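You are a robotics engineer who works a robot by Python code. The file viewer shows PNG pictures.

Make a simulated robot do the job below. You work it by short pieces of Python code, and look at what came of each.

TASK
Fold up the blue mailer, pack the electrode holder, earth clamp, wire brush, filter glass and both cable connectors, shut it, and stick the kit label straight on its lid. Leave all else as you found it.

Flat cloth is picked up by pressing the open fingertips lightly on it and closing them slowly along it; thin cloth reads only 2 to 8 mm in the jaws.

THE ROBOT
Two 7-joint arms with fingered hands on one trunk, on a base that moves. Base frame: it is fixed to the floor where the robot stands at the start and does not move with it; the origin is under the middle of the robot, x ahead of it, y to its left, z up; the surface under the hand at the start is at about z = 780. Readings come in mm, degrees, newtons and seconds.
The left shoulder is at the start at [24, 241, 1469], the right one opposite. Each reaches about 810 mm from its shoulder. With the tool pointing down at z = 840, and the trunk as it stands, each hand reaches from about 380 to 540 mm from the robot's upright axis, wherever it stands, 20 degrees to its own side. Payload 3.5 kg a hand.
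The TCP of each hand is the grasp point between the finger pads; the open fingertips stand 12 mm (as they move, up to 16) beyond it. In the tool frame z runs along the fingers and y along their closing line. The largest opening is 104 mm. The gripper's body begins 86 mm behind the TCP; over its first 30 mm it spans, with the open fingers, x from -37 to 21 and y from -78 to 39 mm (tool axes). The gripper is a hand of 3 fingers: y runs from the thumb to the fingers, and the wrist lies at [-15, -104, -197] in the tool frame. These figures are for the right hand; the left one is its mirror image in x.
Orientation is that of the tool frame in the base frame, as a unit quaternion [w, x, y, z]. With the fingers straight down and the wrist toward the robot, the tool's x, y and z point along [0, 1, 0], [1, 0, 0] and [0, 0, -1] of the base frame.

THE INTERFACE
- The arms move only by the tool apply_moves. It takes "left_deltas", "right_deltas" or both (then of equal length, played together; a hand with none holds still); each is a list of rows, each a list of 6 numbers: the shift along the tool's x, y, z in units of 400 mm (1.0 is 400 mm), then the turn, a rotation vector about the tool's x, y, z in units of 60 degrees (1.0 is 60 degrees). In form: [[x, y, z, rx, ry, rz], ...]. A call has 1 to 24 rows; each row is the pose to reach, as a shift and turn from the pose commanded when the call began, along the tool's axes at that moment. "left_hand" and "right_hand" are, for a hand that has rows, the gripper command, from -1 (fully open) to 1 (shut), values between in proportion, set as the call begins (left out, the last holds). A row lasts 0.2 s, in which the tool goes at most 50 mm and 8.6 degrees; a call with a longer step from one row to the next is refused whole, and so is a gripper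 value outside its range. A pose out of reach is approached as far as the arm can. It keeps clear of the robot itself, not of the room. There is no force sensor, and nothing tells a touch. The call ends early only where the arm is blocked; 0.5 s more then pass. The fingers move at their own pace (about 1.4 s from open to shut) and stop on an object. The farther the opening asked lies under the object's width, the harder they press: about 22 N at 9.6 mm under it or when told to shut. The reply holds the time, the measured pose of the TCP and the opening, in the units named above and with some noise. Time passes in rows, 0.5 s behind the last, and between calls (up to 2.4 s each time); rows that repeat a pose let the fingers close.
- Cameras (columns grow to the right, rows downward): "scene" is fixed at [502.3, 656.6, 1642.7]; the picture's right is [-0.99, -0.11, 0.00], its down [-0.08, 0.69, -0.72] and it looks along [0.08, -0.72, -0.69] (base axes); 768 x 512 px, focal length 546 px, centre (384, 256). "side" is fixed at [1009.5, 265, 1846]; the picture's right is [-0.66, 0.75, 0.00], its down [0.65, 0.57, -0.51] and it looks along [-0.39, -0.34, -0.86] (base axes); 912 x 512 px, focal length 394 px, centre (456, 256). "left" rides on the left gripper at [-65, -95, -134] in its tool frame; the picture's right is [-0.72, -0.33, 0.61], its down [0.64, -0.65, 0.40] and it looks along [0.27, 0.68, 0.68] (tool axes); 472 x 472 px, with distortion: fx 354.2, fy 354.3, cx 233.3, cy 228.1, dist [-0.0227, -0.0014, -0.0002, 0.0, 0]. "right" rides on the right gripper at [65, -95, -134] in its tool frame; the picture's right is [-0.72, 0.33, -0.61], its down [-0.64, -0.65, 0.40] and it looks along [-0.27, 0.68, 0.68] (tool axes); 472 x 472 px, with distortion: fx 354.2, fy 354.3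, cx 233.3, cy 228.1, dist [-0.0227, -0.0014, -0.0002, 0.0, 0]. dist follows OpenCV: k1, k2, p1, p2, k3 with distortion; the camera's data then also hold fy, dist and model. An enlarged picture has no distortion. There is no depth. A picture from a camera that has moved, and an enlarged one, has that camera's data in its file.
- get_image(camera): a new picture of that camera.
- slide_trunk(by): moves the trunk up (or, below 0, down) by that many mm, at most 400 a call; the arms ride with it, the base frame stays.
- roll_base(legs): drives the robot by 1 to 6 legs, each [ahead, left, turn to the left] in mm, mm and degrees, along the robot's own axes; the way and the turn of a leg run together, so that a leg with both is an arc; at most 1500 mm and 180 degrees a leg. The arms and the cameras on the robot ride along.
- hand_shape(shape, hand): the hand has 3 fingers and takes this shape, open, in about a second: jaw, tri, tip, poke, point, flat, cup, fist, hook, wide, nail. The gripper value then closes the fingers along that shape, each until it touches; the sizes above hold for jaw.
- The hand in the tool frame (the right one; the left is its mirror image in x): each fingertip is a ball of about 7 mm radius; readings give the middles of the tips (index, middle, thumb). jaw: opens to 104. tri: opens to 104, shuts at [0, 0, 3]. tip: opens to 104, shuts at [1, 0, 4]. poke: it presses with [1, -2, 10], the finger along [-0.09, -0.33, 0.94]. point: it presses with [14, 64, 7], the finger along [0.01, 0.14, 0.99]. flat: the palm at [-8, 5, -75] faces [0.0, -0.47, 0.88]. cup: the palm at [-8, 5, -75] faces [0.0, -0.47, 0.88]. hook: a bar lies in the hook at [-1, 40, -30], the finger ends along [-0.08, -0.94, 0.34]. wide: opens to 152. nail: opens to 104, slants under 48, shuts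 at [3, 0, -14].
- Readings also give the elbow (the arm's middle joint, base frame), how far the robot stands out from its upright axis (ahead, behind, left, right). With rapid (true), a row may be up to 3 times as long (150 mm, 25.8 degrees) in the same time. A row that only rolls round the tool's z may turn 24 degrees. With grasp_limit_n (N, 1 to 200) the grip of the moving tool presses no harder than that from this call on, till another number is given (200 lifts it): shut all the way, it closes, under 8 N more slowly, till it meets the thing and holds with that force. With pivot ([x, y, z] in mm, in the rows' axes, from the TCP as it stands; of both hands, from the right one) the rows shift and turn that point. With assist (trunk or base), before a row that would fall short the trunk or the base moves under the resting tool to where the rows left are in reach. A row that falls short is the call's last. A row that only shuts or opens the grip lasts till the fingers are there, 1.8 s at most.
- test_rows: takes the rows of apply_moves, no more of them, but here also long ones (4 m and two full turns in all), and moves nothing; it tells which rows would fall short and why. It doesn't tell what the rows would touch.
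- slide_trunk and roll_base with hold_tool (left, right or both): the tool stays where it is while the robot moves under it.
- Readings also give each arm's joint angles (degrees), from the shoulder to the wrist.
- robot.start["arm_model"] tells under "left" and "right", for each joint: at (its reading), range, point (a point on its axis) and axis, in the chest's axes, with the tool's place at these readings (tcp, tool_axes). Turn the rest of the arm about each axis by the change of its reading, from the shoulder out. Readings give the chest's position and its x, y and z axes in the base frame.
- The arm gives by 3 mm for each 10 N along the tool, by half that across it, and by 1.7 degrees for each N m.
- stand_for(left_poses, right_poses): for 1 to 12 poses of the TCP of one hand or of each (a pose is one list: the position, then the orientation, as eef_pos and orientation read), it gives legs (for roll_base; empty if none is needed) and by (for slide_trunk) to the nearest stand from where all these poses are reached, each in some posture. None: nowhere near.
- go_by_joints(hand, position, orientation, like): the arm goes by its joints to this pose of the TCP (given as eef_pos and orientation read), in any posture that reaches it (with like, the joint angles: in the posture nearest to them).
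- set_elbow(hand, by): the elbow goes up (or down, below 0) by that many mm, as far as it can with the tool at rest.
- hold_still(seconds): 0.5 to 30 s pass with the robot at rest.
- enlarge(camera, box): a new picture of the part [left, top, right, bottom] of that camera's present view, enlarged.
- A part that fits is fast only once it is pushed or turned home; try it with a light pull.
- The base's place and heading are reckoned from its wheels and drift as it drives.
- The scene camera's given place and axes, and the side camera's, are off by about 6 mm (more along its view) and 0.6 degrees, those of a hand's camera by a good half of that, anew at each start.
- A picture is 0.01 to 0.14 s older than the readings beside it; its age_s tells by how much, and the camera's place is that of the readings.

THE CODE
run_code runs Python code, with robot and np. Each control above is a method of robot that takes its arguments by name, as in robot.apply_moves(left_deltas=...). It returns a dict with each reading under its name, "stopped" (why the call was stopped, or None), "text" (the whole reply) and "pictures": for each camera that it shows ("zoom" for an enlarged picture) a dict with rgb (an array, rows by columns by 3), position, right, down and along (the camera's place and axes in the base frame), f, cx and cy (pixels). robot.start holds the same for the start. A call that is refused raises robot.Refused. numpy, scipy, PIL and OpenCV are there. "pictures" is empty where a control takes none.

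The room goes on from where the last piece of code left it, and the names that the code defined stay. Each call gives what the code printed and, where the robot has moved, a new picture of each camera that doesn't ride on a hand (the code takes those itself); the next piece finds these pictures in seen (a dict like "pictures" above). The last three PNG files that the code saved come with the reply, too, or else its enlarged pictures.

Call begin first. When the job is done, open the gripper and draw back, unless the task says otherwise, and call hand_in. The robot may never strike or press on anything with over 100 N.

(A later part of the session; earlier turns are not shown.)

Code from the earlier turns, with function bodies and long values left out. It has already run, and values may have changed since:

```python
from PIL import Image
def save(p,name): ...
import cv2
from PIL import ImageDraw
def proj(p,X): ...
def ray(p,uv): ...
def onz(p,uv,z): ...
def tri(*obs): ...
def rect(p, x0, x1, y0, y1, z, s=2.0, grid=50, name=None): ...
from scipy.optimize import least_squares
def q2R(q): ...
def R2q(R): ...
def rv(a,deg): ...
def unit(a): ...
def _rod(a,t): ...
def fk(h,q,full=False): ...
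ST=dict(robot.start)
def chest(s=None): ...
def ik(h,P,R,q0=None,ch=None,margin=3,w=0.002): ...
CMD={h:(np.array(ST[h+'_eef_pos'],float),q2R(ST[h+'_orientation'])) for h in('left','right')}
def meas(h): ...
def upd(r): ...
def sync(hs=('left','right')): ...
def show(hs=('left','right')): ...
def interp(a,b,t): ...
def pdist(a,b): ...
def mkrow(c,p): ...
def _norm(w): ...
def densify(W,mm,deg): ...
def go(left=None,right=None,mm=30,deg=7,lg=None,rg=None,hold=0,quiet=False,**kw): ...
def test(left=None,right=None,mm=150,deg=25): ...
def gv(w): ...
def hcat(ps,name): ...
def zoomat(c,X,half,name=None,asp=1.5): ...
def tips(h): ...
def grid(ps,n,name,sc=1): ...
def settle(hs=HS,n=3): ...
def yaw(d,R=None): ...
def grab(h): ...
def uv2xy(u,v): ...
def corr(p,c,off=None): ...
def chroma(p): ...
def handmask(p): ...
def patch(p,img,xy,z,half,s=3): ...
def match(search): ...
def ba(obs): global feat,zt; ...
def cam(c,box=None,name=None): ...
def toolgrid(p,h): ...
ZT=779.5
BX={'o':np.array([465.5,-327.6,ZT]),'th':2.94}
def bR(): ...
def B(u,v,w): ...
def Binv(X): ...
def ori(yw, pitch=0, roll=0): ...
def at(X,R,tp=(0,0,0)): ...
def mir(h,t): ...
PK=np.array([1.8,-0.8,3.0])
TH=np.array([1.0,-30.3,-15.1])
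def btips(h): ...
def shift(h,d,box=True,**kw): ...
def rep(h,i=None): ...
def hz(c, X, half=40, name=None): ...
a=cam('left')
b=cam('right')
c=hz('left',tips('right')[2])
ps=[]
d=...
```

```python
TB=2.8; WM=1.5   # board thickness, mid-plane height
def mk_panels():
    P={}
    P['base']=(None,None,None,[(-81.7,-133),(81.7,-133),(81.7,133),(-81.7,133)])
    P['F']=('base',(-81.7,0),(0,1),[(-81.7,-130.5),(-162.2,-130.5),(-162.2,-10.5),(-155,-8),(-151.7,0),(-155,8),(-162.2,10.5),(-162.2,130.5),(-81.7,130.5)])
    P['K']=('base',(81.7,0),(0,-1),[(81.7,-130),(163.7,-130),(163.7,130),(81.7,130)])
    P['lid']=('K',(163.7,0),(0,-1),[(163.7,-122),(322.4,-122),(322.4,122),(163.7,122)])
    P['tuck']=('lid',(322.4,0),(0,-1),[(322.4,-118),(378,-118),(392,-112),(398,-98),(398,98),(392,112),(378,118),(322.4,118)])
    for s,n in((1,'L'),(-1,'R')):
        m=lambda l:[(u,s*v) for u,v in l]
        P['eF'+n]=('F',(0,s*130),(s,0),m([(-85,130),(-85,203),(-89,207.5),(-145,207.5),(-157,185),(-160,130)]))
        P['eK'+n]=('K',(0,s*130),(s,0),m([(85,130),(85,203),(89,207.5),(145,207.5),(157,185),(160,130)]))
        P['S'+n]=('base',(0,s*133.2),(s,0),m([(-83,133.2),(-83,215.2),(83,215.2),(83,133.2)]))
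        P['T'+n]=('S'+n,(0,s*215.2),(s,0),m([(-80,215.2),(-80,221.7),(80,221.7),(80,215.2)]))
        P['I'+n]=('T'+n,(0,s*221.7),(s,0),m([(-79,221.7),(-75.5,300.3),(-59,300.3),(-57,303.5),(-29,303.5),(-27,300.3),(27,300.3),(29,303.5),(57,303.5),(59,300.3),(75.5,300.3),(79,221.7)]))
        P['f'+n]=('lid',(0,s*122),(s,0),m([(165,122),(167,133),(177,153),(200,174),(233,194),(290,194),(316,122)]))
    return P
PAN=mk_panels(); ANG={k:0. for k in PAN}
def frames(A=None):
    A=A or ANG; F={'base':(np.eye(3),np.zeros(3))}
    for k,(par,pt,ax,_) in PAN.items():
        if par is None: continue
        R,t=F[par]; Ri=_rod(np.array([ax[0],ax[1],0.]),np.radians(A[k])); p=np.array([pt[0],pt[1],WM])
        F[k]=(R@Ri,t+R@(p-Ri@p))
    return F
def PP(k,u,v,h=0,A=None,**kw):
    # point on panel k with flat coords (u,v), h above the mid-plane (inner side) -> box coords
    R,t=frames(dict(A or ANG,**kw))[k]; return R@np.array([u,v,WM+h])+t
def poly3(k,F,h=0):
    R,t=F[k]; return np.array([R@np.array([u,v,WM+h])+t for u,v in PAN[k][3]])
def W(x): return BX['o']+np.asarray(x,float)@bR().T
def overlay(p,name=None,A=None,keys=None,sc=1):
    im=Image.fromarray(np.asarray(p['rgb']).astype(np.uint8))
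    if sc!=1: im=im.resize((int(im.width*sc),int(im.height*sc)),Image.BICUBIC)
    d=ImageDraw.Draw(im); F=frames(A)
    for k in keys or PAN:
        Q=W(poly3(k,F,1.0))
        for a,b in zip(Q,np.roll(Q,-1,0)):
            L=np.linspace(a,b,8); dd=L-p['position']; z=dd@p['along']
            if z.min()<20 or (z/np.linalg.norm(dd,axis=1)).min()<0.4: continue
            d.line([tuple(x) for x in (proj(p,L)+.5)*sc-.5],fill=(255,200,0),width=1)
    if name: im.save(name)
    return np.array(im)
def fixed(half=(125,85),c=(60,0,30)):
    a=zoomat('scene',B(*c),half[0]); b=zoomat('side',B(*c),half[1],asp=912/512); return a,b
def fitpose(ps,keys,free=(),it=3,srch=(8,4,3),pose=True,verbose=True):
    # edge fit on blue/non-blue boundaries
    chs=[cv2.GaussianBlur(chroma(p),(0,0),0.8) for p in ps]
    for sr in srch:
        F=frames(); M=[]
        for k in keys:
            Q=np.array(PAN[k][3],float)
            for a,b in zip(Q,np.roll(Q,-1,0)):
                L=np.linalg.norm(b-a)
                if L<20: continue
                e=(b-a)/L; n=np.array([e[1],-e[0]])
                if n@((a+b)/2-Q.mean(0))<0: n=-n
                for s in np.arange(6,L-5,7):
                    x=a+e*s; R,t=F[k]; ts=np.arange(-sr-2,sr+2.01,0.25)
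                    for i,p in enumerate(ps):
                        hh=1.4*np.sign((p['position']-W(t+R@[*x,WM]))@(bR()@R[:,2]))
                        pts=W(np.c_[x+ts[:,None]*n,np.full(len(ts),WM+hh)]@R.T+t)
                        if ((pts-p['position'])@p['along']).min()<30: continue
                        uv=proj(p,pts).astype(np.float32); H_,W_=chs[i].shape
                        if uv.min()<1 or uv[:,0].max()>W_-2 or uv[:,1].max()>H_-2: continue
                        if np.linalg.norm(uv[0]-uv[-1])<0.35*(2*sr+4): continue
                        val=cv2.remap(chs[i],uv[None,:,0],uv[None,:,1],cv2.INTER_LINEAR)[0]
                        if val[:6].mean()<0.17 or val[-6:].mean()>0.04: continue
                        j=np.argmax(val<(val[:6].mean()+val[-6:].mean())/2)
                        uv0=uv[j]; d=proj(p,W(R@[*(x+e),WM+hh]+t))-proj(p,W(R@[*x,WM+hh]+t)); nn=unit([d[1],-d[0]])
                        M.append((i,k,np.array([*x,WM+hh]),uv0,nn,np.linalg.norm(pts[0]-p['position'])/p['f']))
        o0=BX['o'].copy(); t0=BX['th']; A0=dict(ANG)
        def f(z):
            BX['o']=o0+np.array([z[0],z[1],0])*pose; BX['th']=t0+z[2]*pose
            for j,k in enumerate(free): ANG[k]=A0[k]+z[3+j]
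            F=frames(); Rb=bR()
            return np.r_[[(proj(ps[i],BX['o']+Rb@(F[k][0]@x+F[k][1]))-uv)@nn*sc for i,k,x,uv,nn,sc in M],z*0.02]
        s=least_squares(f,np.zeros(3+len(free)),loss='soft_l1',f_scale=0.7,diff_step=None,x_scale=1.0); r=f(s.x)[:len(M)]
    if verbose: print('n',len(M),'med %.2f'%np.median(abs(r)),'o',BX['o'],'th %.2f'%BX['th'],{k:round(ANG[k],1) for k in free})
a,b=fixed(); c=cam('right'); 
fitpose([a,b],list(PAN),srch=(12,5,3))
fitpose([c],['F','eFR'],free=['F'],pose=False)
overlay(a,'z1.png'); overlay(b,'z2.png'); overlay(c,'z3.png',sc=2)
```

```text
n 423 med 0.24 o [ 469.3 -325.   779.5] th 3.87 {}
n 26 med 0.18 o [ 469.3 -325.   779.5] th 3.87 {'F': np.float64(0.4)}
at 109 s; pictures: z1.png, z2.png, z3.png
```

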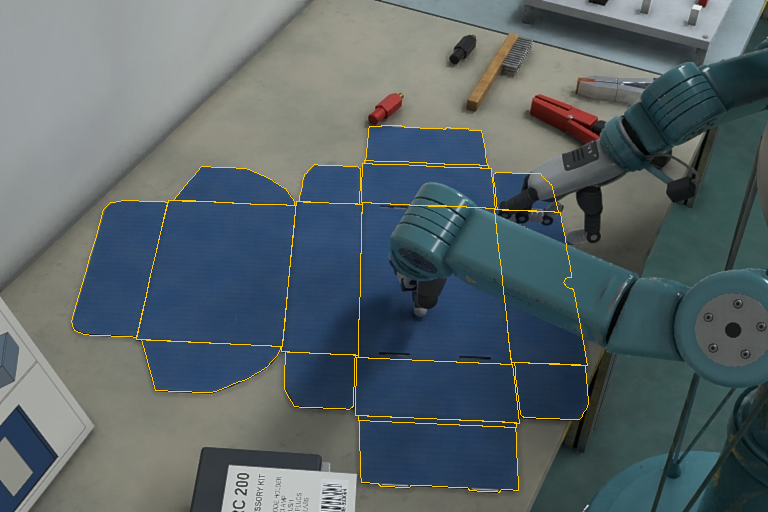

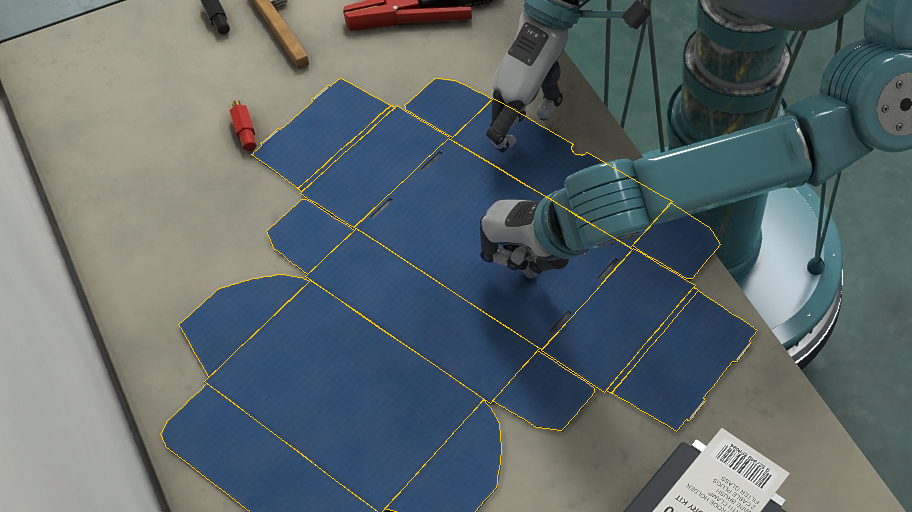

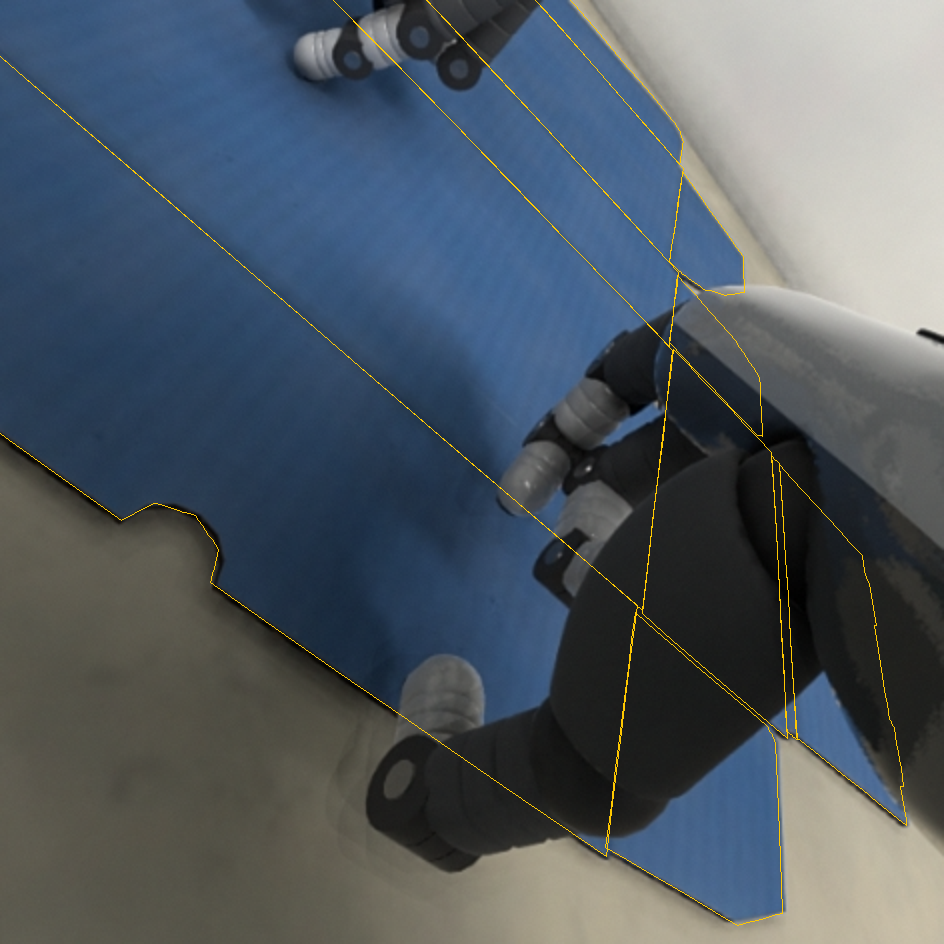

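```python
shift('right',[0,0,50])
upd(robot.hand_shape(shape='poke',hand='right'))
print(ST['right_fingertips']); rep('left',0)
go(right=[at(B(-40,-80,70),ori(25),PK),at(B(0,-70,22),ori(50),PK)])
shift('right',[0,0,-14.5],mm=4); rep('right',0)
shift('left',[0,0,1.5]); rep('left',0)
d=np.array([-38,8,0.])
go(left=(CMD['left'][0]+d,CMD['left'][1]),right=(CMD['right'][0]+d,CMD['right'][1]),mm=4)
rep('left',0); rep('right',0)
BX['o']=BX['o']+d
a,b=fixed(); fitpose([a,b],list(PAN),srch=(12,5,3))
overlay(a,'z1.png'); overlay(b,'z2.png')
```

```text
[[2.0, 5.0, 4.2], [-8.9, -3.0, -40.6], [11.2, 1.8, -38.4]]
left err [2.  0.6 2.3] tips [16.  64.9 11.5] tool [-3.7 -8.2 -0.7] w 0.0
right p [ 477.4 -394.2  804.2] err [ 1.4  1.1 -0.3] rot err 0.4 w 0.0 q [ 36.  19. -47.  84.  44. -57. -16.]
right err [2.7 0.7 3.2] tips [  2.7 -69.7  11.1] tool [ 1.5 -1.1  2.6] w 0.0
left err [1.7 0.8 1.3] tips [15.7 65.2 12. ] tool [-3.7 -8.2 -0.7] w 0.0
left p [ 447.9 -258.4  791.4] err [1.6 0.6 1.9] rot err 0.4 w 0.0 q [ 34.  21. -42.  81.  61. -65. -49.]
right p [ 440.3 -386.6  793.2] err [2.3 0.7 3.2] rot err 0.7 w 0.0 q [ 31.  21. -48.  91.  39. -57. -11.]
left err [1.6 0.5 1.9] tips [-20.7  72.4  12.5] tool [-3.1 -5.1 -0.6] w 0.0
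right err [2.4 0.5 3.2] tips [-34.9 -59.3  11.1] tool [ 1.5 -1.1  2.6] w 0.0
n 85 med 0.20 o [ 441.3 -325.8  779.5] th 3.83 {}
at 118 s; pictures: scene, side, z1.png, z2.png
```

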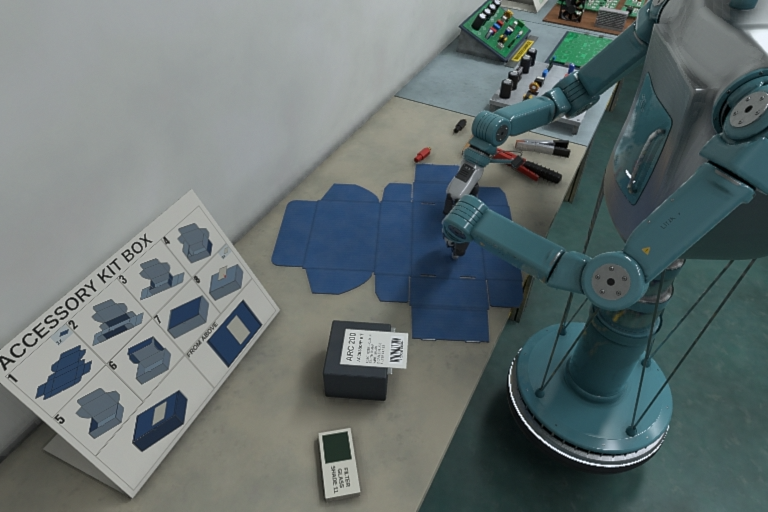

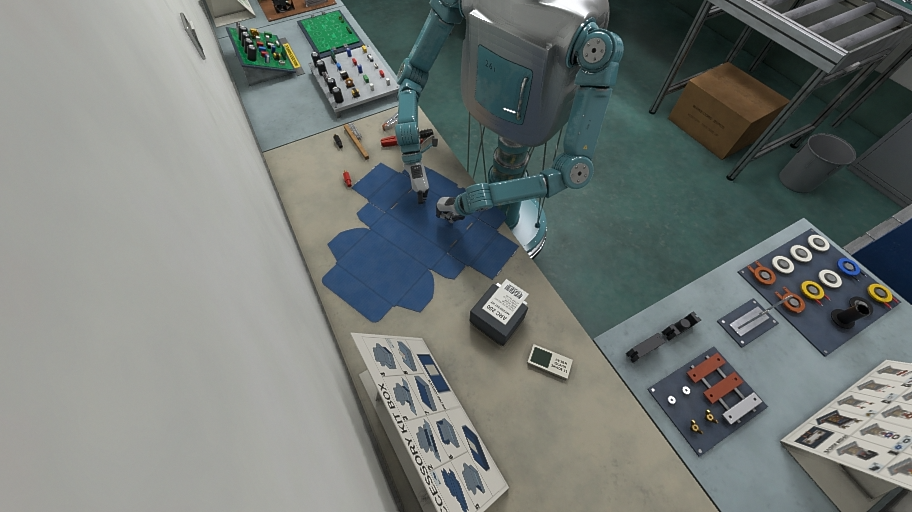

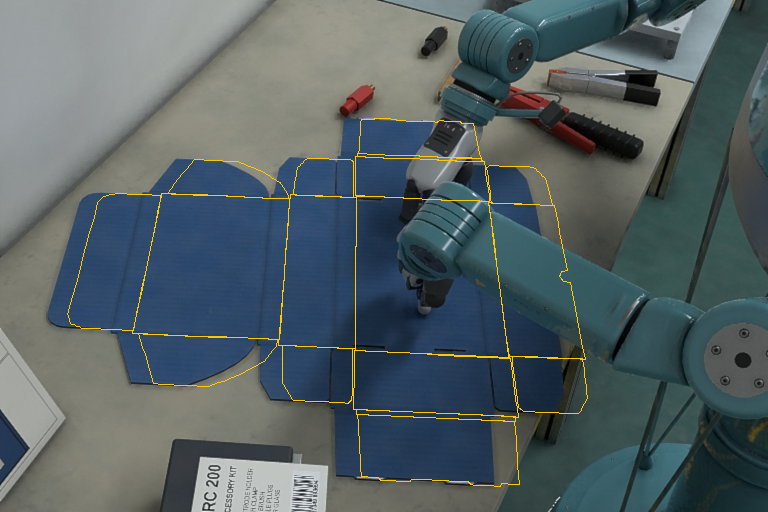

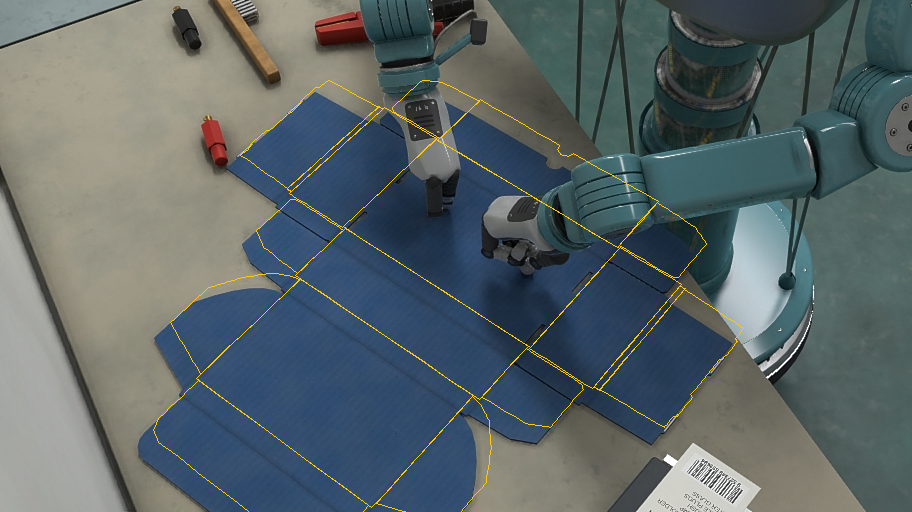

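```python
BX['o']=np.array([465,-324,ZT]); fitpose([a,b],list(PAN),srch=(8,4,3))
go(left=at(B(0,190,90),ori(-45)),right=at(B(-10,-70,70),ori(35)))
upd(robot.hand_shape(shape='jaw',hand='right')); upd(robot.hand_shape(shape='jaw',hand='left'))
go(lg=-1,rg=-1,hold=2)
go(right=at(B(0,-10,24),ori(55))); rep('right')
for k in range(5):
    shift('right',[0,0,-3]); rep('right'); print(ST['right_fingertips'])
```

```text
n 417 med 0.24 o [ 465.3 -324.2  779.5] th 3.82 {}
left p [ 454.1 -134.6  867.6] err [ 1.4 -0.  -1.9] rot err 0.4 w 0.0 q [ 23.  37. -26. 107.  48. -67. -10.]
right p [ 459.7 -393.6  848.7] err [-0.3  1.1 -0.8] rot err 0.3 w 0.0 q [ 32.  19. -43. 100.  28. -68.   7.]
left p [ 454.1 -134.7  867.6] err [ 1.4 -0.1 -1.9] rot err 0.5 w 97.2 q [ 23.  37. -26. 107.  48. -67. -10.]
right p [ 459.8 -393.7  848.4] err [-0.2  1.  -1.1] rot err 0.4 w 97.4 q [ 32.  19. -43. 100.  28. -68.   7.]
right p [ 467.2 -334.2  803.8] err [ 1.2 -0.1  0.3] rot err 0.2 w 97.4 q [ 39.  12. -50.  80.  42. -58. -16.]
right err [ 1.2 -0.1  0.3] tips [30.3 40.4 21.3] [43.8 31.5 19.7] [-32.8 -58.1  23.4] w 97.4
right err [ 1.2  0.3 -2. ] tips [30.4 40.8 16.1] [43.9 31.8 14.6] [-32.9 -57.6  18. ] w 97.4
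[[5.3, 58.1, 2.9], [-10.9, 58.6, 4.4], [0.2, -58.8, 1.0]]
right err [ 2.2 -0.   0.3] tips [31.4 40.5 15.4] [44.9 31.6 13.9] [-31.9 -57.9  17.3] w 97.4
[[5.3, 58.1, 2.9], [-10.9, 58.6, 4.4], [0.2, -58.8, 1.0]]
right err [1.8 0.2 0.5] tips [31.  40.7 12.6] [44.5 31.8 11.1] [-32.3 -57.7  14.5] w 97.4
[[5.3, 58.1, 2.9], [-10.9, 58.6, 4.4], [0.2, -58.8, 1.0]]
right err [2.  0.3 2. ] tips [31.3 40.8 11.5] [44.8 31.5 10.6] [-32.1 -57.6  12.6] w 96.6
[[5.3, 58.1, 2.9], [-11.1, 58.3, 3.8], [0.2, -58.8, 1.0]]
right err [2.6 2.8 4.4] tips [31.8 43.3 11.7] [44.2 33.1 10.6] [-31.5 -55.1  11.1] w 96.7
[[5.3, 58.1, 2.9], [-10.7, 56.9, 4.0], [0.2, -58.8, 1.0]]
at 128 s; pictures: scene, side
```

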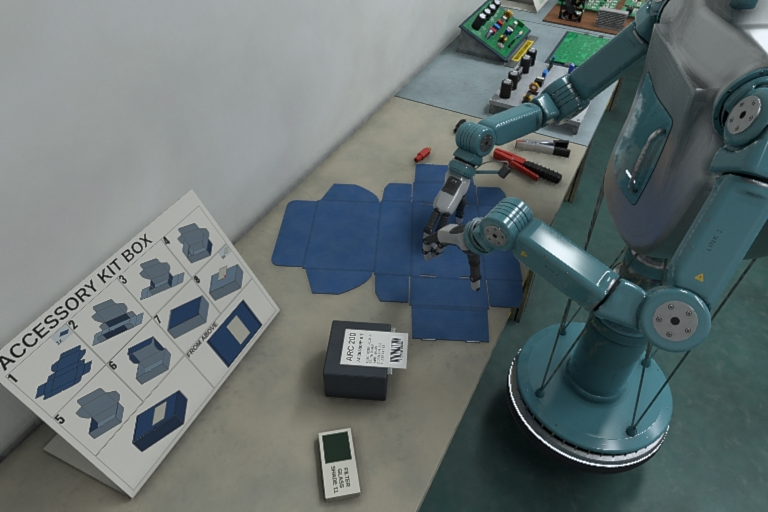

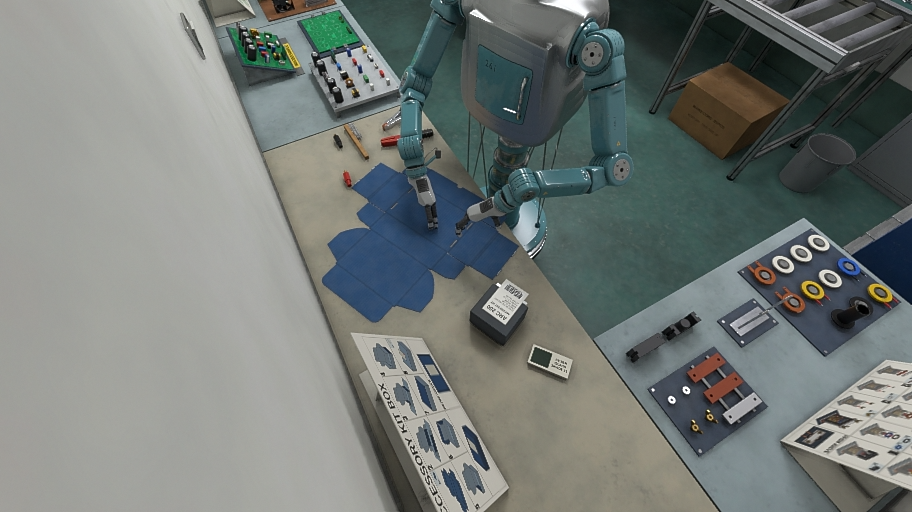

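```python
shift('right',[-18,3,0],box=False,mm=4); rep('right')
BX['o']=BX['o']+[-10,2,0]
a,b=fixed(); fitpose([a,b],list(PAN),srch=(14,5,3))
o1=BX['o'].copy()
if o1[0]<457:
    shift('right',[-20,4,0],box=False,mm=4); rep('right')
    BX['o']=BX['o']+[-18,4,0]
    a,b=fixed(); fitpose([a,b],list(PAN),srch=(14,5,3))
overlay(a,'z1.png'); overlay(b,'z2.png')
```

```text
right err [2.6 2.3 5. ] tips [14.  47.  11.9] [30.5 41.5 11.8] [-50.1 -52.4  11.8] w 99.1
n 422 med 0.24 o [ 465.3 -323.9  779.5] th 3.78 {}
at 132 s; pictures: scene, side, z1.png, z2.png
```

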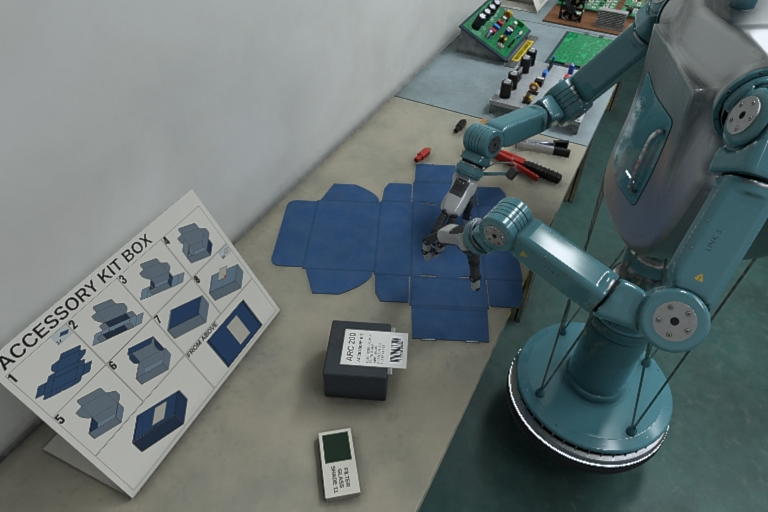

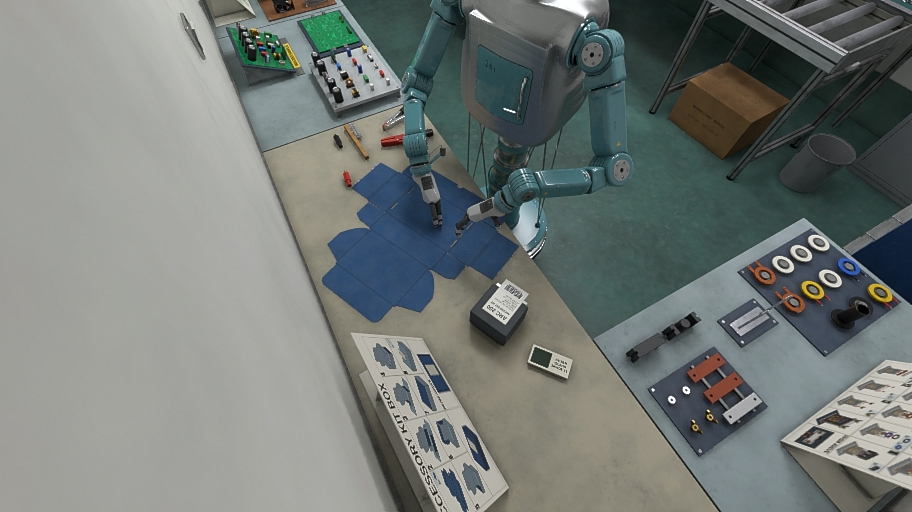

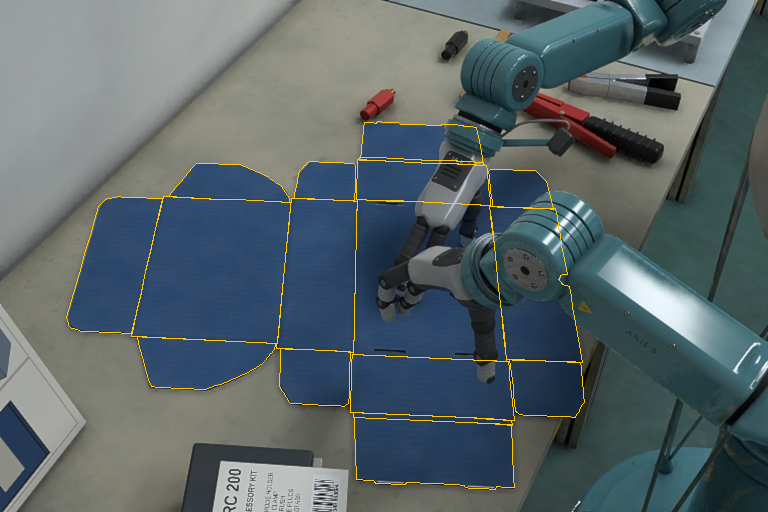

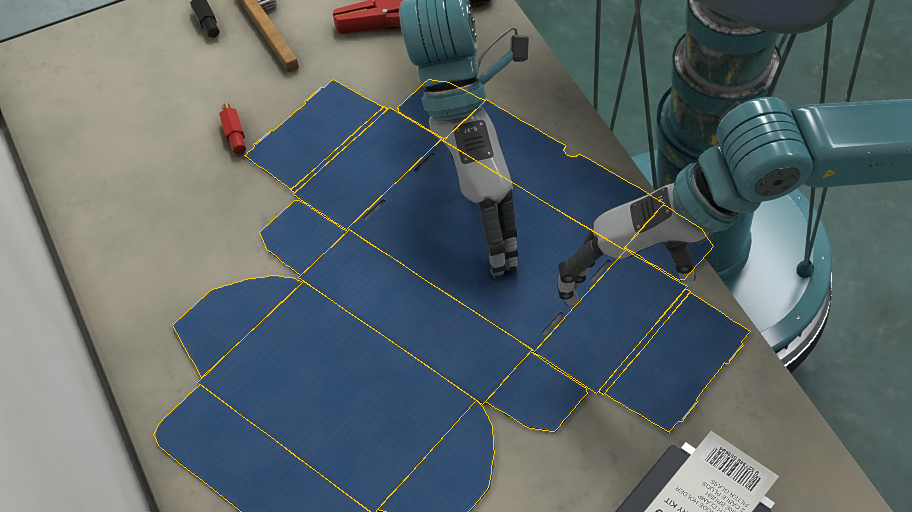

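```python
shift('right',[0,0,50])
go(left=at(B(60,245,60),ori(0)),right=at(B(60,-240,60),ori(0)))
upd(robot.hand_shape(shape='nail',hand='right')); upd(robot.hand_shape(shape='nail',hand='left'))
go(lg=gv(46),rg=gv(46),hold=5)
IX=np.array([1.2,29.9,-13.6]); print(ST['left_fingertips'],ST['right_fingertips'])
go(left=at(B(92,245,18),ori(0,-6),mir('left',IX)),right=at(B(92,-240,18),ori(0,-6),IX),mm=15)
def both(d,**kw):
    d=bR()@np.asarray(d,float); return go(left=(CMD['left'][0]+d,CMD['left'][1]),right=(CMD['right'][0]+d,CMD['right'][1]),quiet=True,**kw)
rep('left'); rep('right')
for k in range(4):
    both([0,0,-2.5]); rep('left',0); rep('right',0)
hcat([cam('left'),cam('right')],'z1.png')
```

```text
left p [508.4 -73.9 840.7] err [-0.6  1.6  1.2] rot err 0.2 w 97.2 q [ 22.  26. -19.  99.  14. -71.  26.]
right p [ 540.7 -560.1  840.5] err [-0.3 -0.7  1. ] rot err 0.2 w 103.9 q [ 31.  25. -29.  90.  19. -67.  24.]
left p [508.2 -74.1 840.6] err [-0.8  1.4  1.1] rot err 0.2 w 45.2 q [ 22.  26. -19.  99.  14. -71.  26.]
right p [ 540.7 -558.9  839.8] err [-0.3  0.5  0.3] rot err 0.3 w 46.1 q [ 31.  25. -29.  90.  19. -67.  24.]
[[-0.7, 29.8, -13.5], [8.8, -4.2, -46.6], [-1.6, -30.9, -14.9]] [[1.4, 29.9, -13.3], [-9.2, -4.2, -47.7], [0.8, -30.6, -14.3]]
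left p [510.7 -73.3 786.7] err [ 0.9  0.9 -0.4] rot err 0.2 w 45.2 q [ 24.  23. -21.  86.  16. -67.  24.]
right p [ 543.3 -558.9  785.5] err [ 1.3  1.7 -1.6] rot err 0.4 w 46.1 q [ 34.  21. -31.  76.  20. -63.  21.]
left err [ 1.   0.9 -0.4] tips [ 92.8 246.4  17.6] [ 62.4 256.   54. ] [ 32.6 245.5  25.2] w 45.2
right err [ 1.5  1.6 -1.6] tips [  93.4 -238.4   16.2] [  62.8 -248.8   53.9] [  33.3 -238.6   23.3] w 46.1
left err [ 2.  -0.3 -1. ] tips [ 93.9 245.2  14.5] tool [ -0.7  29.8 -13.5] w 45.2
right err [0.4 0.7 0. ] tips [  92.3 -239.2   15.3] tool [  1.4  29.9 -13.3] w 46.1
left err [ 0.5  0.3 -0.2] tips [ 92.4 245.8  12.8] tool [ -0.7  29.8 -13.5] w 45.2
right err [-0.1  2.2 -1. ] tips [  91.8 -237.8   11.8] tool [  1.4  29.9 -13.3] w 46.1
left err [ 2.   1.  -1.5] tips [ 93.8 246.5   9. ] tool [ -0.7  29.8 -13.5] w 45.2
right err [0.5 1.5 0.3] tips [  92.4 -238.4   10.6] tool [  1.4  29.9 -13.3] w 46.1
left err [ 1.4 -0.6 -0.5] tips [ 93.4 244.8   8.8] tool [ -0.9  29.9 -14.8] w 45.2
right err [0.5 1.5 0. ] tips [  92.4 -238.4    7.8] tool [  1.4  29.9 -13.3] w 46.1
at 146 s; pictures: scene, side, z1.png
```

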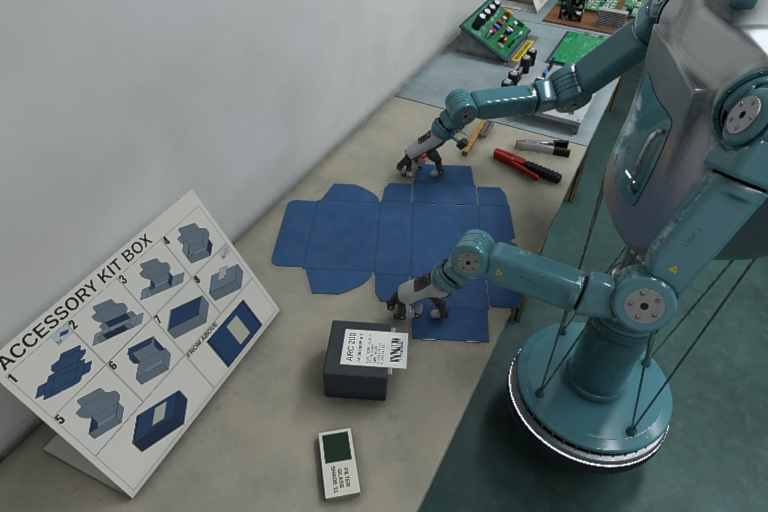

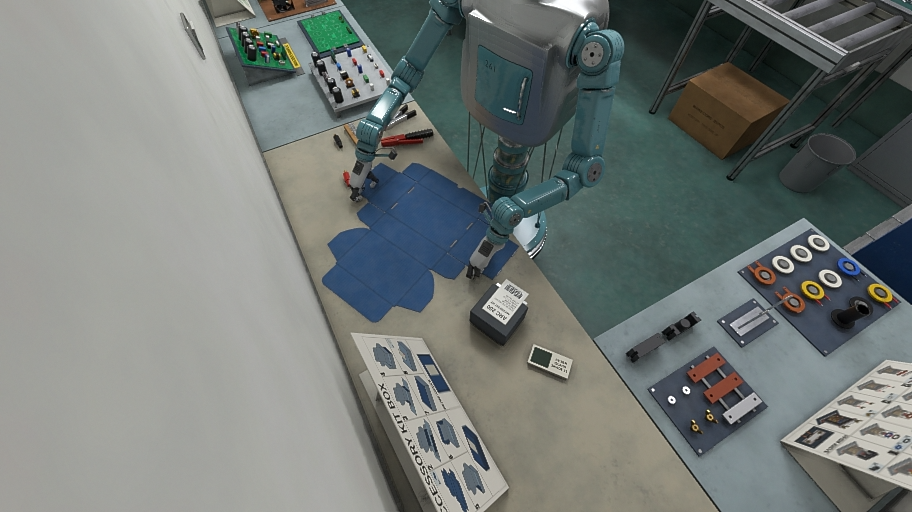

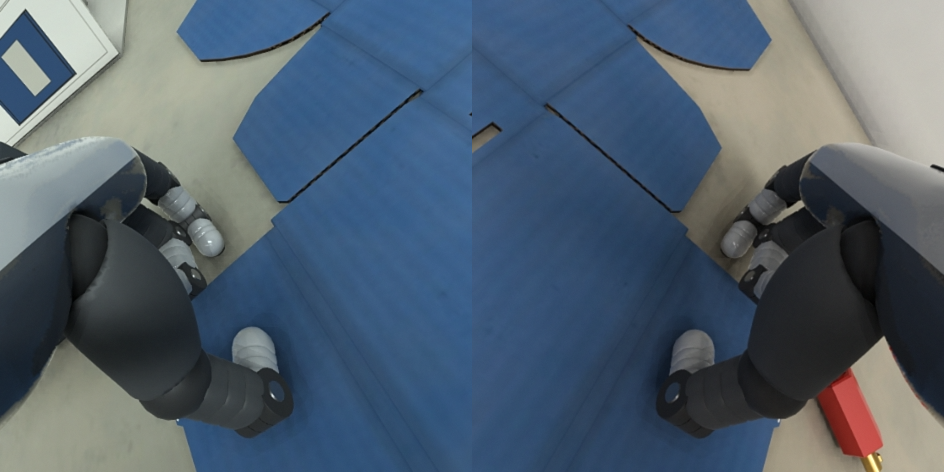

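```python
both([0,0,-0.7])
both([-48,0,0],mm=4); rep('left',0); rep('right',0)
BX['o']=BX['o']+[-36,-2,0]
a,b=fixed(); fitpose([a,b],list(PAN),srch=(14,5,3))
overlay(a,'z1.png'); overlay(b,'z2.png')
```

```text
left err [ 2.9  1.4 -0.3] tips [ 47.  246.8   8.4] tool [ -0.9  29.9 -14.8] w 45.7
right err [-0.   0.1 -0.5] tips [  43.8 -239.9    6.8] tool [  1.4  29.9 -13.3] w 46.9
n 391 med 0.26 o [ 427.7 -326.3  779.5] th 3.55 {}
at 149 s; pictures: scene, side, z1.png, z2.png
```

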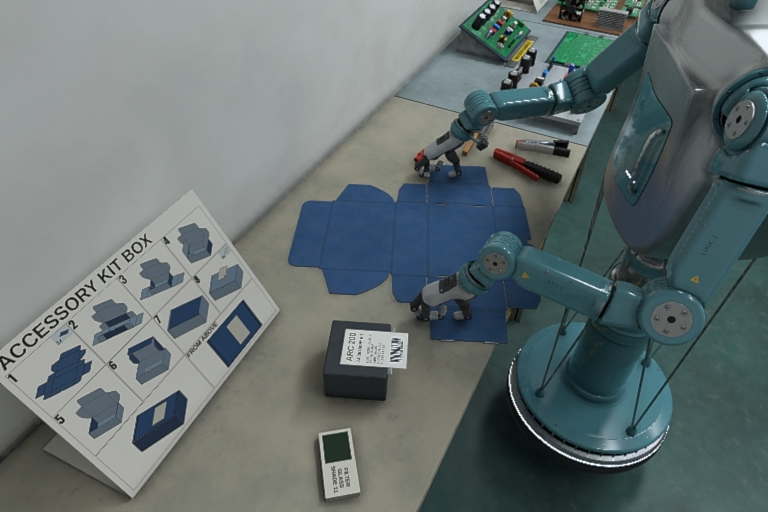

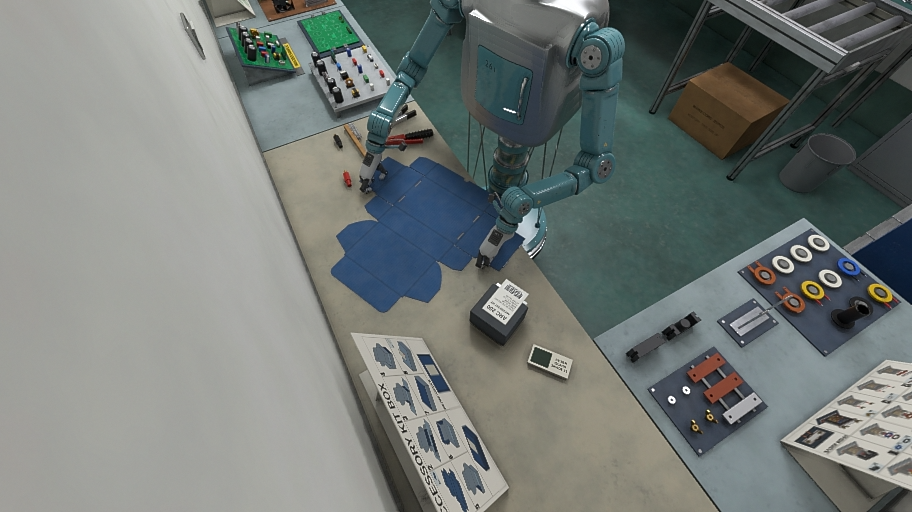

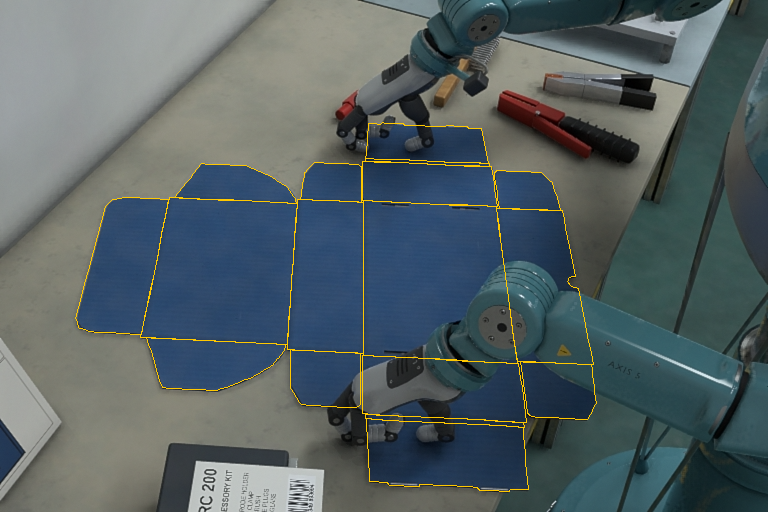

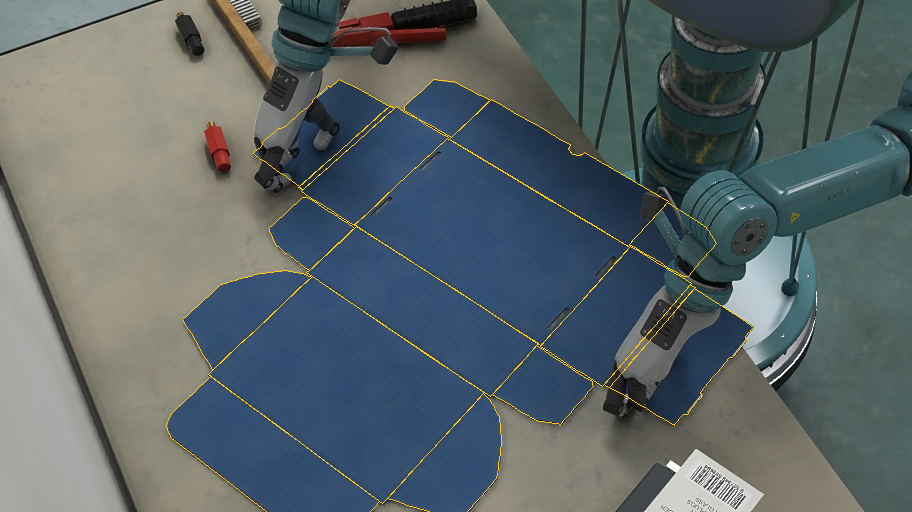

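```python
both([4,0,2]); both([0,0,70])
e=[onz(b,uv,ZT) for uv in((485,5),(565,105),(790,395),(872,500))]
print([Binv(x) for x in e]); 
e=np.array(e); tn=np.linalg.svd(e[:,:2]-e[:,:2].mean(0))[2][1]; tn=tn*np.sign(tn[0]); td=float((e[:,:2]@tn).mean()); print(tn*100,td,e[:,:2]@tn)
J=lambda *a:np.array(a,float)
SH={'nail':dict(i=J((4,56,-42),(2,45,-18),(1,30,-13.6)),m=J((-10,32,-28),(-10,3,-29),(-9,-4,-47)),t=J((3,-47,-50),(2,-54,-22),(1,-30.5,-15))),
'poke':dict(i=J((5,14,-35),(3,6,-10),(2,-1,3)),m=J((-10,32,-28),(-10,3,-29),(-9,-4,-47)),t=J((5,-46,-50),(6,-23,-26),(6,-3,-41))),
'point':dict(i=J((11,41.5,-36),(12,50,-12),(13.5,59,3.6)),m=J((-10,24,-29),(-10,-3,-37),(-10,-7,-57)),t=J((12,-21,-50),(15,7,-29),(18,31,-26))),
'jaw0':dict(i=J((7,15.6,-34.6),(6,7,-10),(6,2.4,4)),m=J((-11,32,-28),(-11,16,-3.5),(-10,1,2.4)),t=J((2,-30,-48),(0,-15,-16),(-1,-3.4,2))),
'jaw50':dict(i=J((7,41.4,-35),(6,38,-10),(6,32,3.3)),m=J((-11,54,-33),(-11,46,-6),(-11,32,4)),t=J((2,-43,-50),(0,-43,-16),(0,-33,3.8))),
'jaw104':dict(i=J((7,48,-37),(6,55,-12),(6,58,3)),m=J((-11,60,-35),(-11,63,-10),(-11,59,4)),t=J((2,-47,-50),(0,-57,-19),(0,-59,2))),
'flat':dict(i=J((9,66,-48),(10,82,-31),(11.6,93.8,-21)),m=J((-11,73,-50),(-11,94,-30),(-11,106,-18.6)),t=J((22,5,-77),(32,36,-58),(40,56,-46.5))),
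'tip0':dict(i=J((5,13,-35),(3,5,-10),(2,3.3,3.4)),m=J((-10,26,-28),(-10,-2,-35),(-10,-3,-57)),t=J((2,-29,-48),(0,-17,-15),(-2,-5.6,3.2))),
}
def shp(s):
    if isinstance(s,str): return SH[s]
    w=s; a,b,t=(SH['jaw0'],SH['jaw50'],w/50) if w<50 else (SH['jaw50'],SH['jaw104'],(w-50)/54)
    return {k:a[k]+(b[k]-a[k])*t for k in a}
def spheres(h,s):
    S=shp(s); out=[]
    def cap(n,a,b,r0,r1=None):
        a=np.array(a,float);b=np.array(b,float); k=max(2,int(np.linalg.norm(b-a)/4)+1)
        for t in np.linspace(0,1,k): out.append((n,a+(b-a)*t,r0+((r1 or r0)-r0)*t))
    cap('i1',(8,31,-82),S['i'][0],9); cap('i2',S['i'][0],S['i'][1],8.5,7.5); cap('i3',S['i'][1],S['i'][2],7.5,7)
    cap('m1',(-12,35,-84),S['m'][0],9); cap('m2',S['m'][0],S['m'][1],8.5,7.5); cap('m3',S['m'][1],S['m'][2],7.5,7)
    cap('t1',(5,-31,-100),S['t'][0],14,12); cap('t2',S['t'][0],S['t'][1],10,9); cap('t3',S['t'][1],S['t'][2],8.5,7.8)
    for x in(8,-4,-16): cap('palm',(x,24,-86),(x,-52,-122),12,20)
    cap('flange',(-15,-66,-146),(-15,-104,-197),38,48); cap('cam',(65,-97,-136),(73,-112,-152),22); cap('cam',(10,-70,-150),(65,-105,-150),8)
    return np.array([o[0] for o in out]),np.array([mir(h,o[1]) for o in out]),np.array([o[2] for o in out])
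def poly_dist(X,k,F):
    R,t=F[k]; L=(X-t)@R; Q=np.array(PAN[k][3],float); p=L[:,:2]
    A=Q;Bq=np.roll(Q,-1,0);E=Bq-A
    tt=np.clip(((p[:,None]-A)*E).sum(-1)/(E*E).sum(-1),0,1); d2=np.linalg.norm(p[:,None]-A-tt[...,None]*E,axis=-1).min(1)
    with np.errstate(all='ignore'):
        ins=(((A[:,1]>p[:,1:2])!=(Bq[:,1]>p[:,1:2]))&(p[:,0:1]<E[:,0]*(p[:,1:2]-A[:,1])/E[:,1]+A[:,0])).sum(1)%2==1
    d2[ins]=0
    return np.hypot(d2,np.maximum(abs(L[:,2]-WM)-1.4,0))
OBST={'printer':(np.array([600,70,ZT+42]),np.array([62,60,42]))}
def clear(h,s,pose,A=None,thr=5,other=None):
    n,C,r=spheres(h,s); Xw=pose[0]+C@pose[1].T; X=Binv(Xw); F=frames(A); res={}
    def add(k,d):
        for nm in np.unique(n[d<thr]): res[nm+'-'+k]=round(float(d[n==nm].min()),1)
    for k in PAN: add(k,poly_dist(X,k,F)-r)
    dn=np.maximum(td-Xw[:,:2]@tn,0); add('table',np.where(dn>0,np.hypot(dn,np.maximum(Xw[:,2]-ZT,0)),Xw[:,2]-ZT)-r)
    for k,(c,hw) in OBST.items(): add(k,np.linalg.norm(np.maximum(abs(Xw-c)-hw,0),axis=1)-r)
    if other is not None:
        n2,C2,r2=spheres(other[0],other[1]); X2=other[2][0]+C2@other[2][1].T
        add('other',(np.linalg.norm(Xw[:,None]-X2,axis=-1)-r2).min(1)-r-10)
    return {str(k):v for k,v in res.items()}
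def Aw(**kw): return dict(ANG,**kw)
THL=mir('left',TH)
hold=at(B(15,-45,7),ori(70))
for ang,rad,pit in((-14,74,25),(0,70,25),(20,70,20),(45,68,10),(70,66,0),(90,66,0),(110,66,-10),(135,66,-20)):
    X=PP('F',-81.7-rad,105,-9.3,F=ang); p=at(W(X),ori(-25,pit),THL)
    print(ang,X,clear('left','nail',p,Aw(F=max(ang,0)),other=('right',104,hold)),clear('right',104,hold,Aw(F=max(ang,0))))
test(left=[at(B(-190,105,50),ori(-25,25),THL),at(B(-180,105,-10),ori(-25,25),THL),at(B(-150,105,-10),ori(-25,25),THL)],right=hold)
```

```text
[array([-287.9, -242.5,    0. ]), array([-211.4,  -55.6,    0. ]), array([-28.4, 375. ,   0. ]), array([ 25.1, 502. ,   0. ])]
[ 94.4 -33.1] 339.50875426166846 [340.4 338.3 339.7 339.7]
-14 [-151.3  105.   -25.4] {'i2-base': 3.6, 'i3-base': 3.6, 'i2-F': -1.4, 'i3-F': -7.2, 'm1-F': 0.7, 'm2-F': -7.6, 'm3-F': -7.5, 'i2-table': 1.5, 'i3-table': -8.3, 'm1-table': 3.6, 'm2-table': -6.3, 'm3-table': -6.3, 't3-table': 0.5} {'i3-base': -5.9, 'm3-base': -6.9, 't3-base': -5.7, 'i3-table': -3.0, 'm3-table': -4.0, 't3-table': -2.8}
0 [-151.7  105.    -7.8] {'t2-F': 4.7, 't3-F': 0.3, 't3-table': 0.9} {'i3-base': -5.9, 'm3-base': -6.9, 't3-base': -5.7, 'i3-table': -3.0, 'm3-table': -4.0, 't3-table': -2.8}
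20 [-150.7  105.    16.7] {'t3-F': 0.3} {'i3-base': -5.9, 'm3-base': -6.9, 't3-base': -5.7, 'i3-table': -3.0, 'm3-table': -4.0, 't3-table': -2.8}
45 [-136.4  105.    43. ] {'t3-F': 0.3} {'i3-base': -5.9, 'm3-base': -6.9, 't3-base': -5.7, 'i3-table': -3.0, 'm3-table': -4.0, 't3-table': -2.8}
70 [-113.   105.    60.3] {'t3-F': 0.3} {'i3-base': -5.9, 'm3-base': -6.9, 't3-base': -5.7, 'i3-table': -3.0, 'm3-table': -4.0, 't3-table': -2.8}
90 [-91.  105.   67.5] {'t3-F': 0.3} {'i3-base': -5.9, 'm3-base': -6.9, 't3-base': -5.7, 'i3-table': -3.0, 'm3-table': -4.0, 't3-table': -2.8}
110 [-67.9 105.   66.7] {'t3-F': 0.3} {'i3-base': -5.9, 'm3-base': -6.9, 't3-base': -5.7, 'i3-table': -3.0, 'm3-table': -4.0, 't3-table': -2.8}
135 [-41.6 105.   54.7] {'t3-F': 0.2} {'i3-base': -5.9, 'm3-base': -6.9, 't3-base': -5.7, 'i3-table': -3.0, 'm3-table': -4.0, 't3-table': -2.8}
every row is in reach
left fingertips at the last pose, as now bent (base frame): [[324.0, -249.0, 794.0], [286.0, -224.0, 809.0], [273.0, -229.0, 769.0]]
right fingertips at the last pose, as now bent (base frame): [[454.0, -340.0, 801.0], [454.0, -376.0, 834.0], [437.0, -399.0, 801.0]]
at 151 s; pictures: scene, side
```

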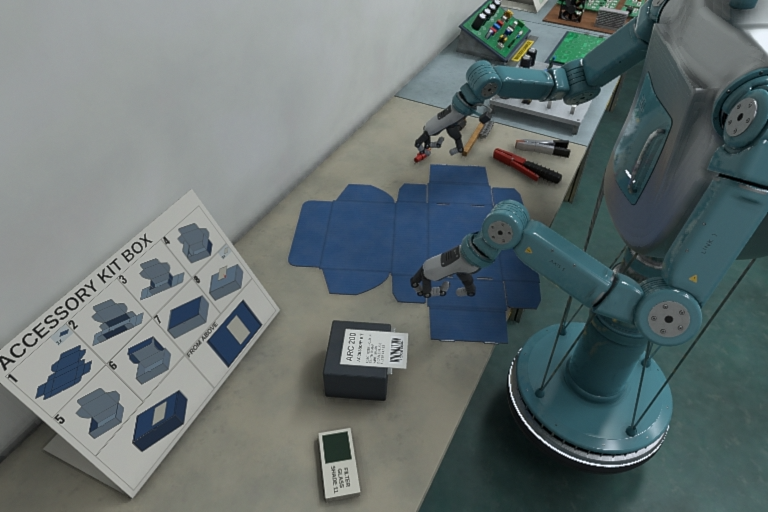

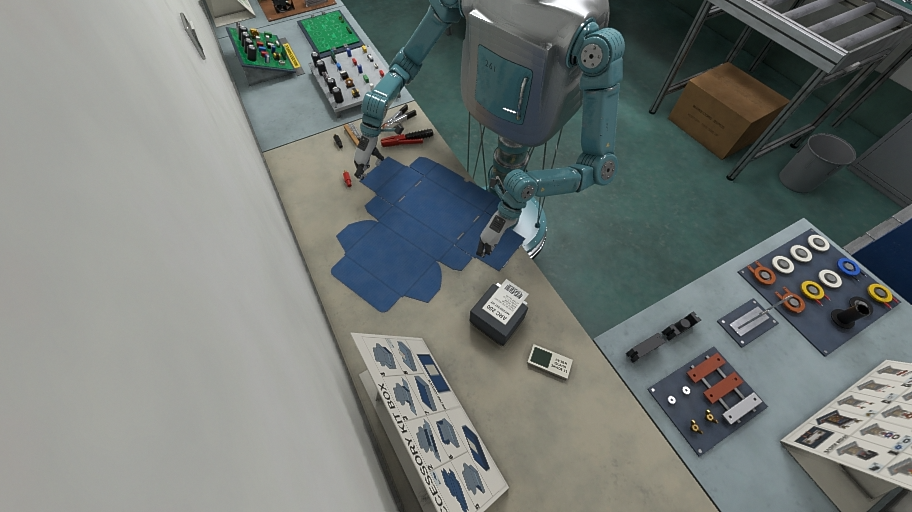

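```python
go(right=at(B(15,-45,60),ori(70)),left=at(B(-180,122,60),ori(-25,25),THL))
upd(robot.hand_shape(shape='jaw',hand='right')); go(rg=-1,hold=2,quiet=True)
go(right=at(B(15,-45,22),ori(70)),left=at(B(-180,122,10),ori(-25,25),THL),mm=15)
go(right=at(B(15,-45,9.5),ori(70)),left=at(B(-180,122,-9.5),ori(-25,25),THL),mm=5); rep('right'); rep('left')
go(left=at(B(-154,122,-9.5),ori(-25,25),THL),mm=5); rep('left')
def fpath(angs,v=122):
    out=[]
    for a in angs:
        rad=np.interp(a,[0,20,45,70],[72,70,68,66]); pit=np.interp(a,[0,20,45,70,90,135],[25,20,10,0,0,-15])
        out.append(at(W(PP('F',-81.7-rad,np.interp(a,[0,45],[v,v-20]),-9.3,F=a)),ori(-25,pit),THL))
    return out
c1=cam('left')
go(left=fpath(np.arange(0,46,5)),mm=10); rep('left'); rep('right')
ANG['F']=45
a,b=fixed(); fitpose([a,b],list(PAN),free=['F'],srch=(8,4,3))
overlay(a,'z1.png'); overlay(b,'z2.png'); hcat([c1,cam('left')],'z3.png')
```

```text
left p [ 273.3 -225.2  836.9] err [ 0.9  1.9 -1.7] rot err 0.3 w 46.2 q [-33.  24. -27. 132. -26. -29.  30.]
right p [ 446.7 -369.3  840.9] err [1.3 1.  1.4] rot err 0.2 w 46.9 q [ 40.  19. -48.  88.  56. -66. -32.]
left p [ 274.6 -225.5  787.8] err [ 2.2  1.6 -0.8] rot err 0.3 w 46.2 q [-32.  20. -25. 121. -28. -20.  31.]
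right p [ 445.3 -368.5  800.7] err [-0.1  1.8 -0.8] rot err 0.4 w 102.0 q [ 38.  18. -49.  82.  56. -61. -36.]
left p [ 273.6 -226.3  770.2] err [1.2 0.8 1.1] rot err 0.3 w 46.2 q [-32.  18. -24. 116. -30. -16.  32.]
right p [ 446.5 -369.3  792.3] err [1.1 1.  3.3] rot err 1.1 w 102.0 q [ 37.  17. -49.  80.  57. -59. -38.]
right err [1.1 0.9 3.3] tips [30.  10.9  9.1] [46.5  7.8 11.6] [ -4.9 -99.2   9.7] w 102.0
left err [1.3 0.7 1.1] tips [-129.    99.8   16.7] [-165.1  127.3   31.2] [-179.4  122.3   -8.8] w 46.2
left p [ 299.6 -225.   769.1] err [ 1.3  0.5 -0. ] rot err 0.3 w 46.2 q [-26.  19. -25. 114. -26. -18.  32.]
left err [ 1.3  0.4 -0. ] tips [-103.    99.5   15.6] [-139.1  127.    30.1] [-153.4  122.    -9.9] w 46.2
left p [ 315.  -241.2  810.6] err [-0.9  2.6 -2.3] rot err 0.4 w 46.4 q [-11.  24. -35. 126. -10. -56.  25.]
left err [-0.7  2.7 -2.3] tips [-83.4  79.6  51. ] [-114.7  105.    76.2] [-137.7  105.3   39.3] w 46.4
right err [3.5 1.7 7.8] tips [32.4 13.1 15.2] [51.4  9.3 14.2] [  -2.8 -103.    17.6] w 101.7
n 308 med 0.41 o [ 431.9 -328.4  779.5] th 2.92 {'F': np.float64(40.7)}
at 162 s; pictures: scene, side, z1.png, z2.png, z3.png
```

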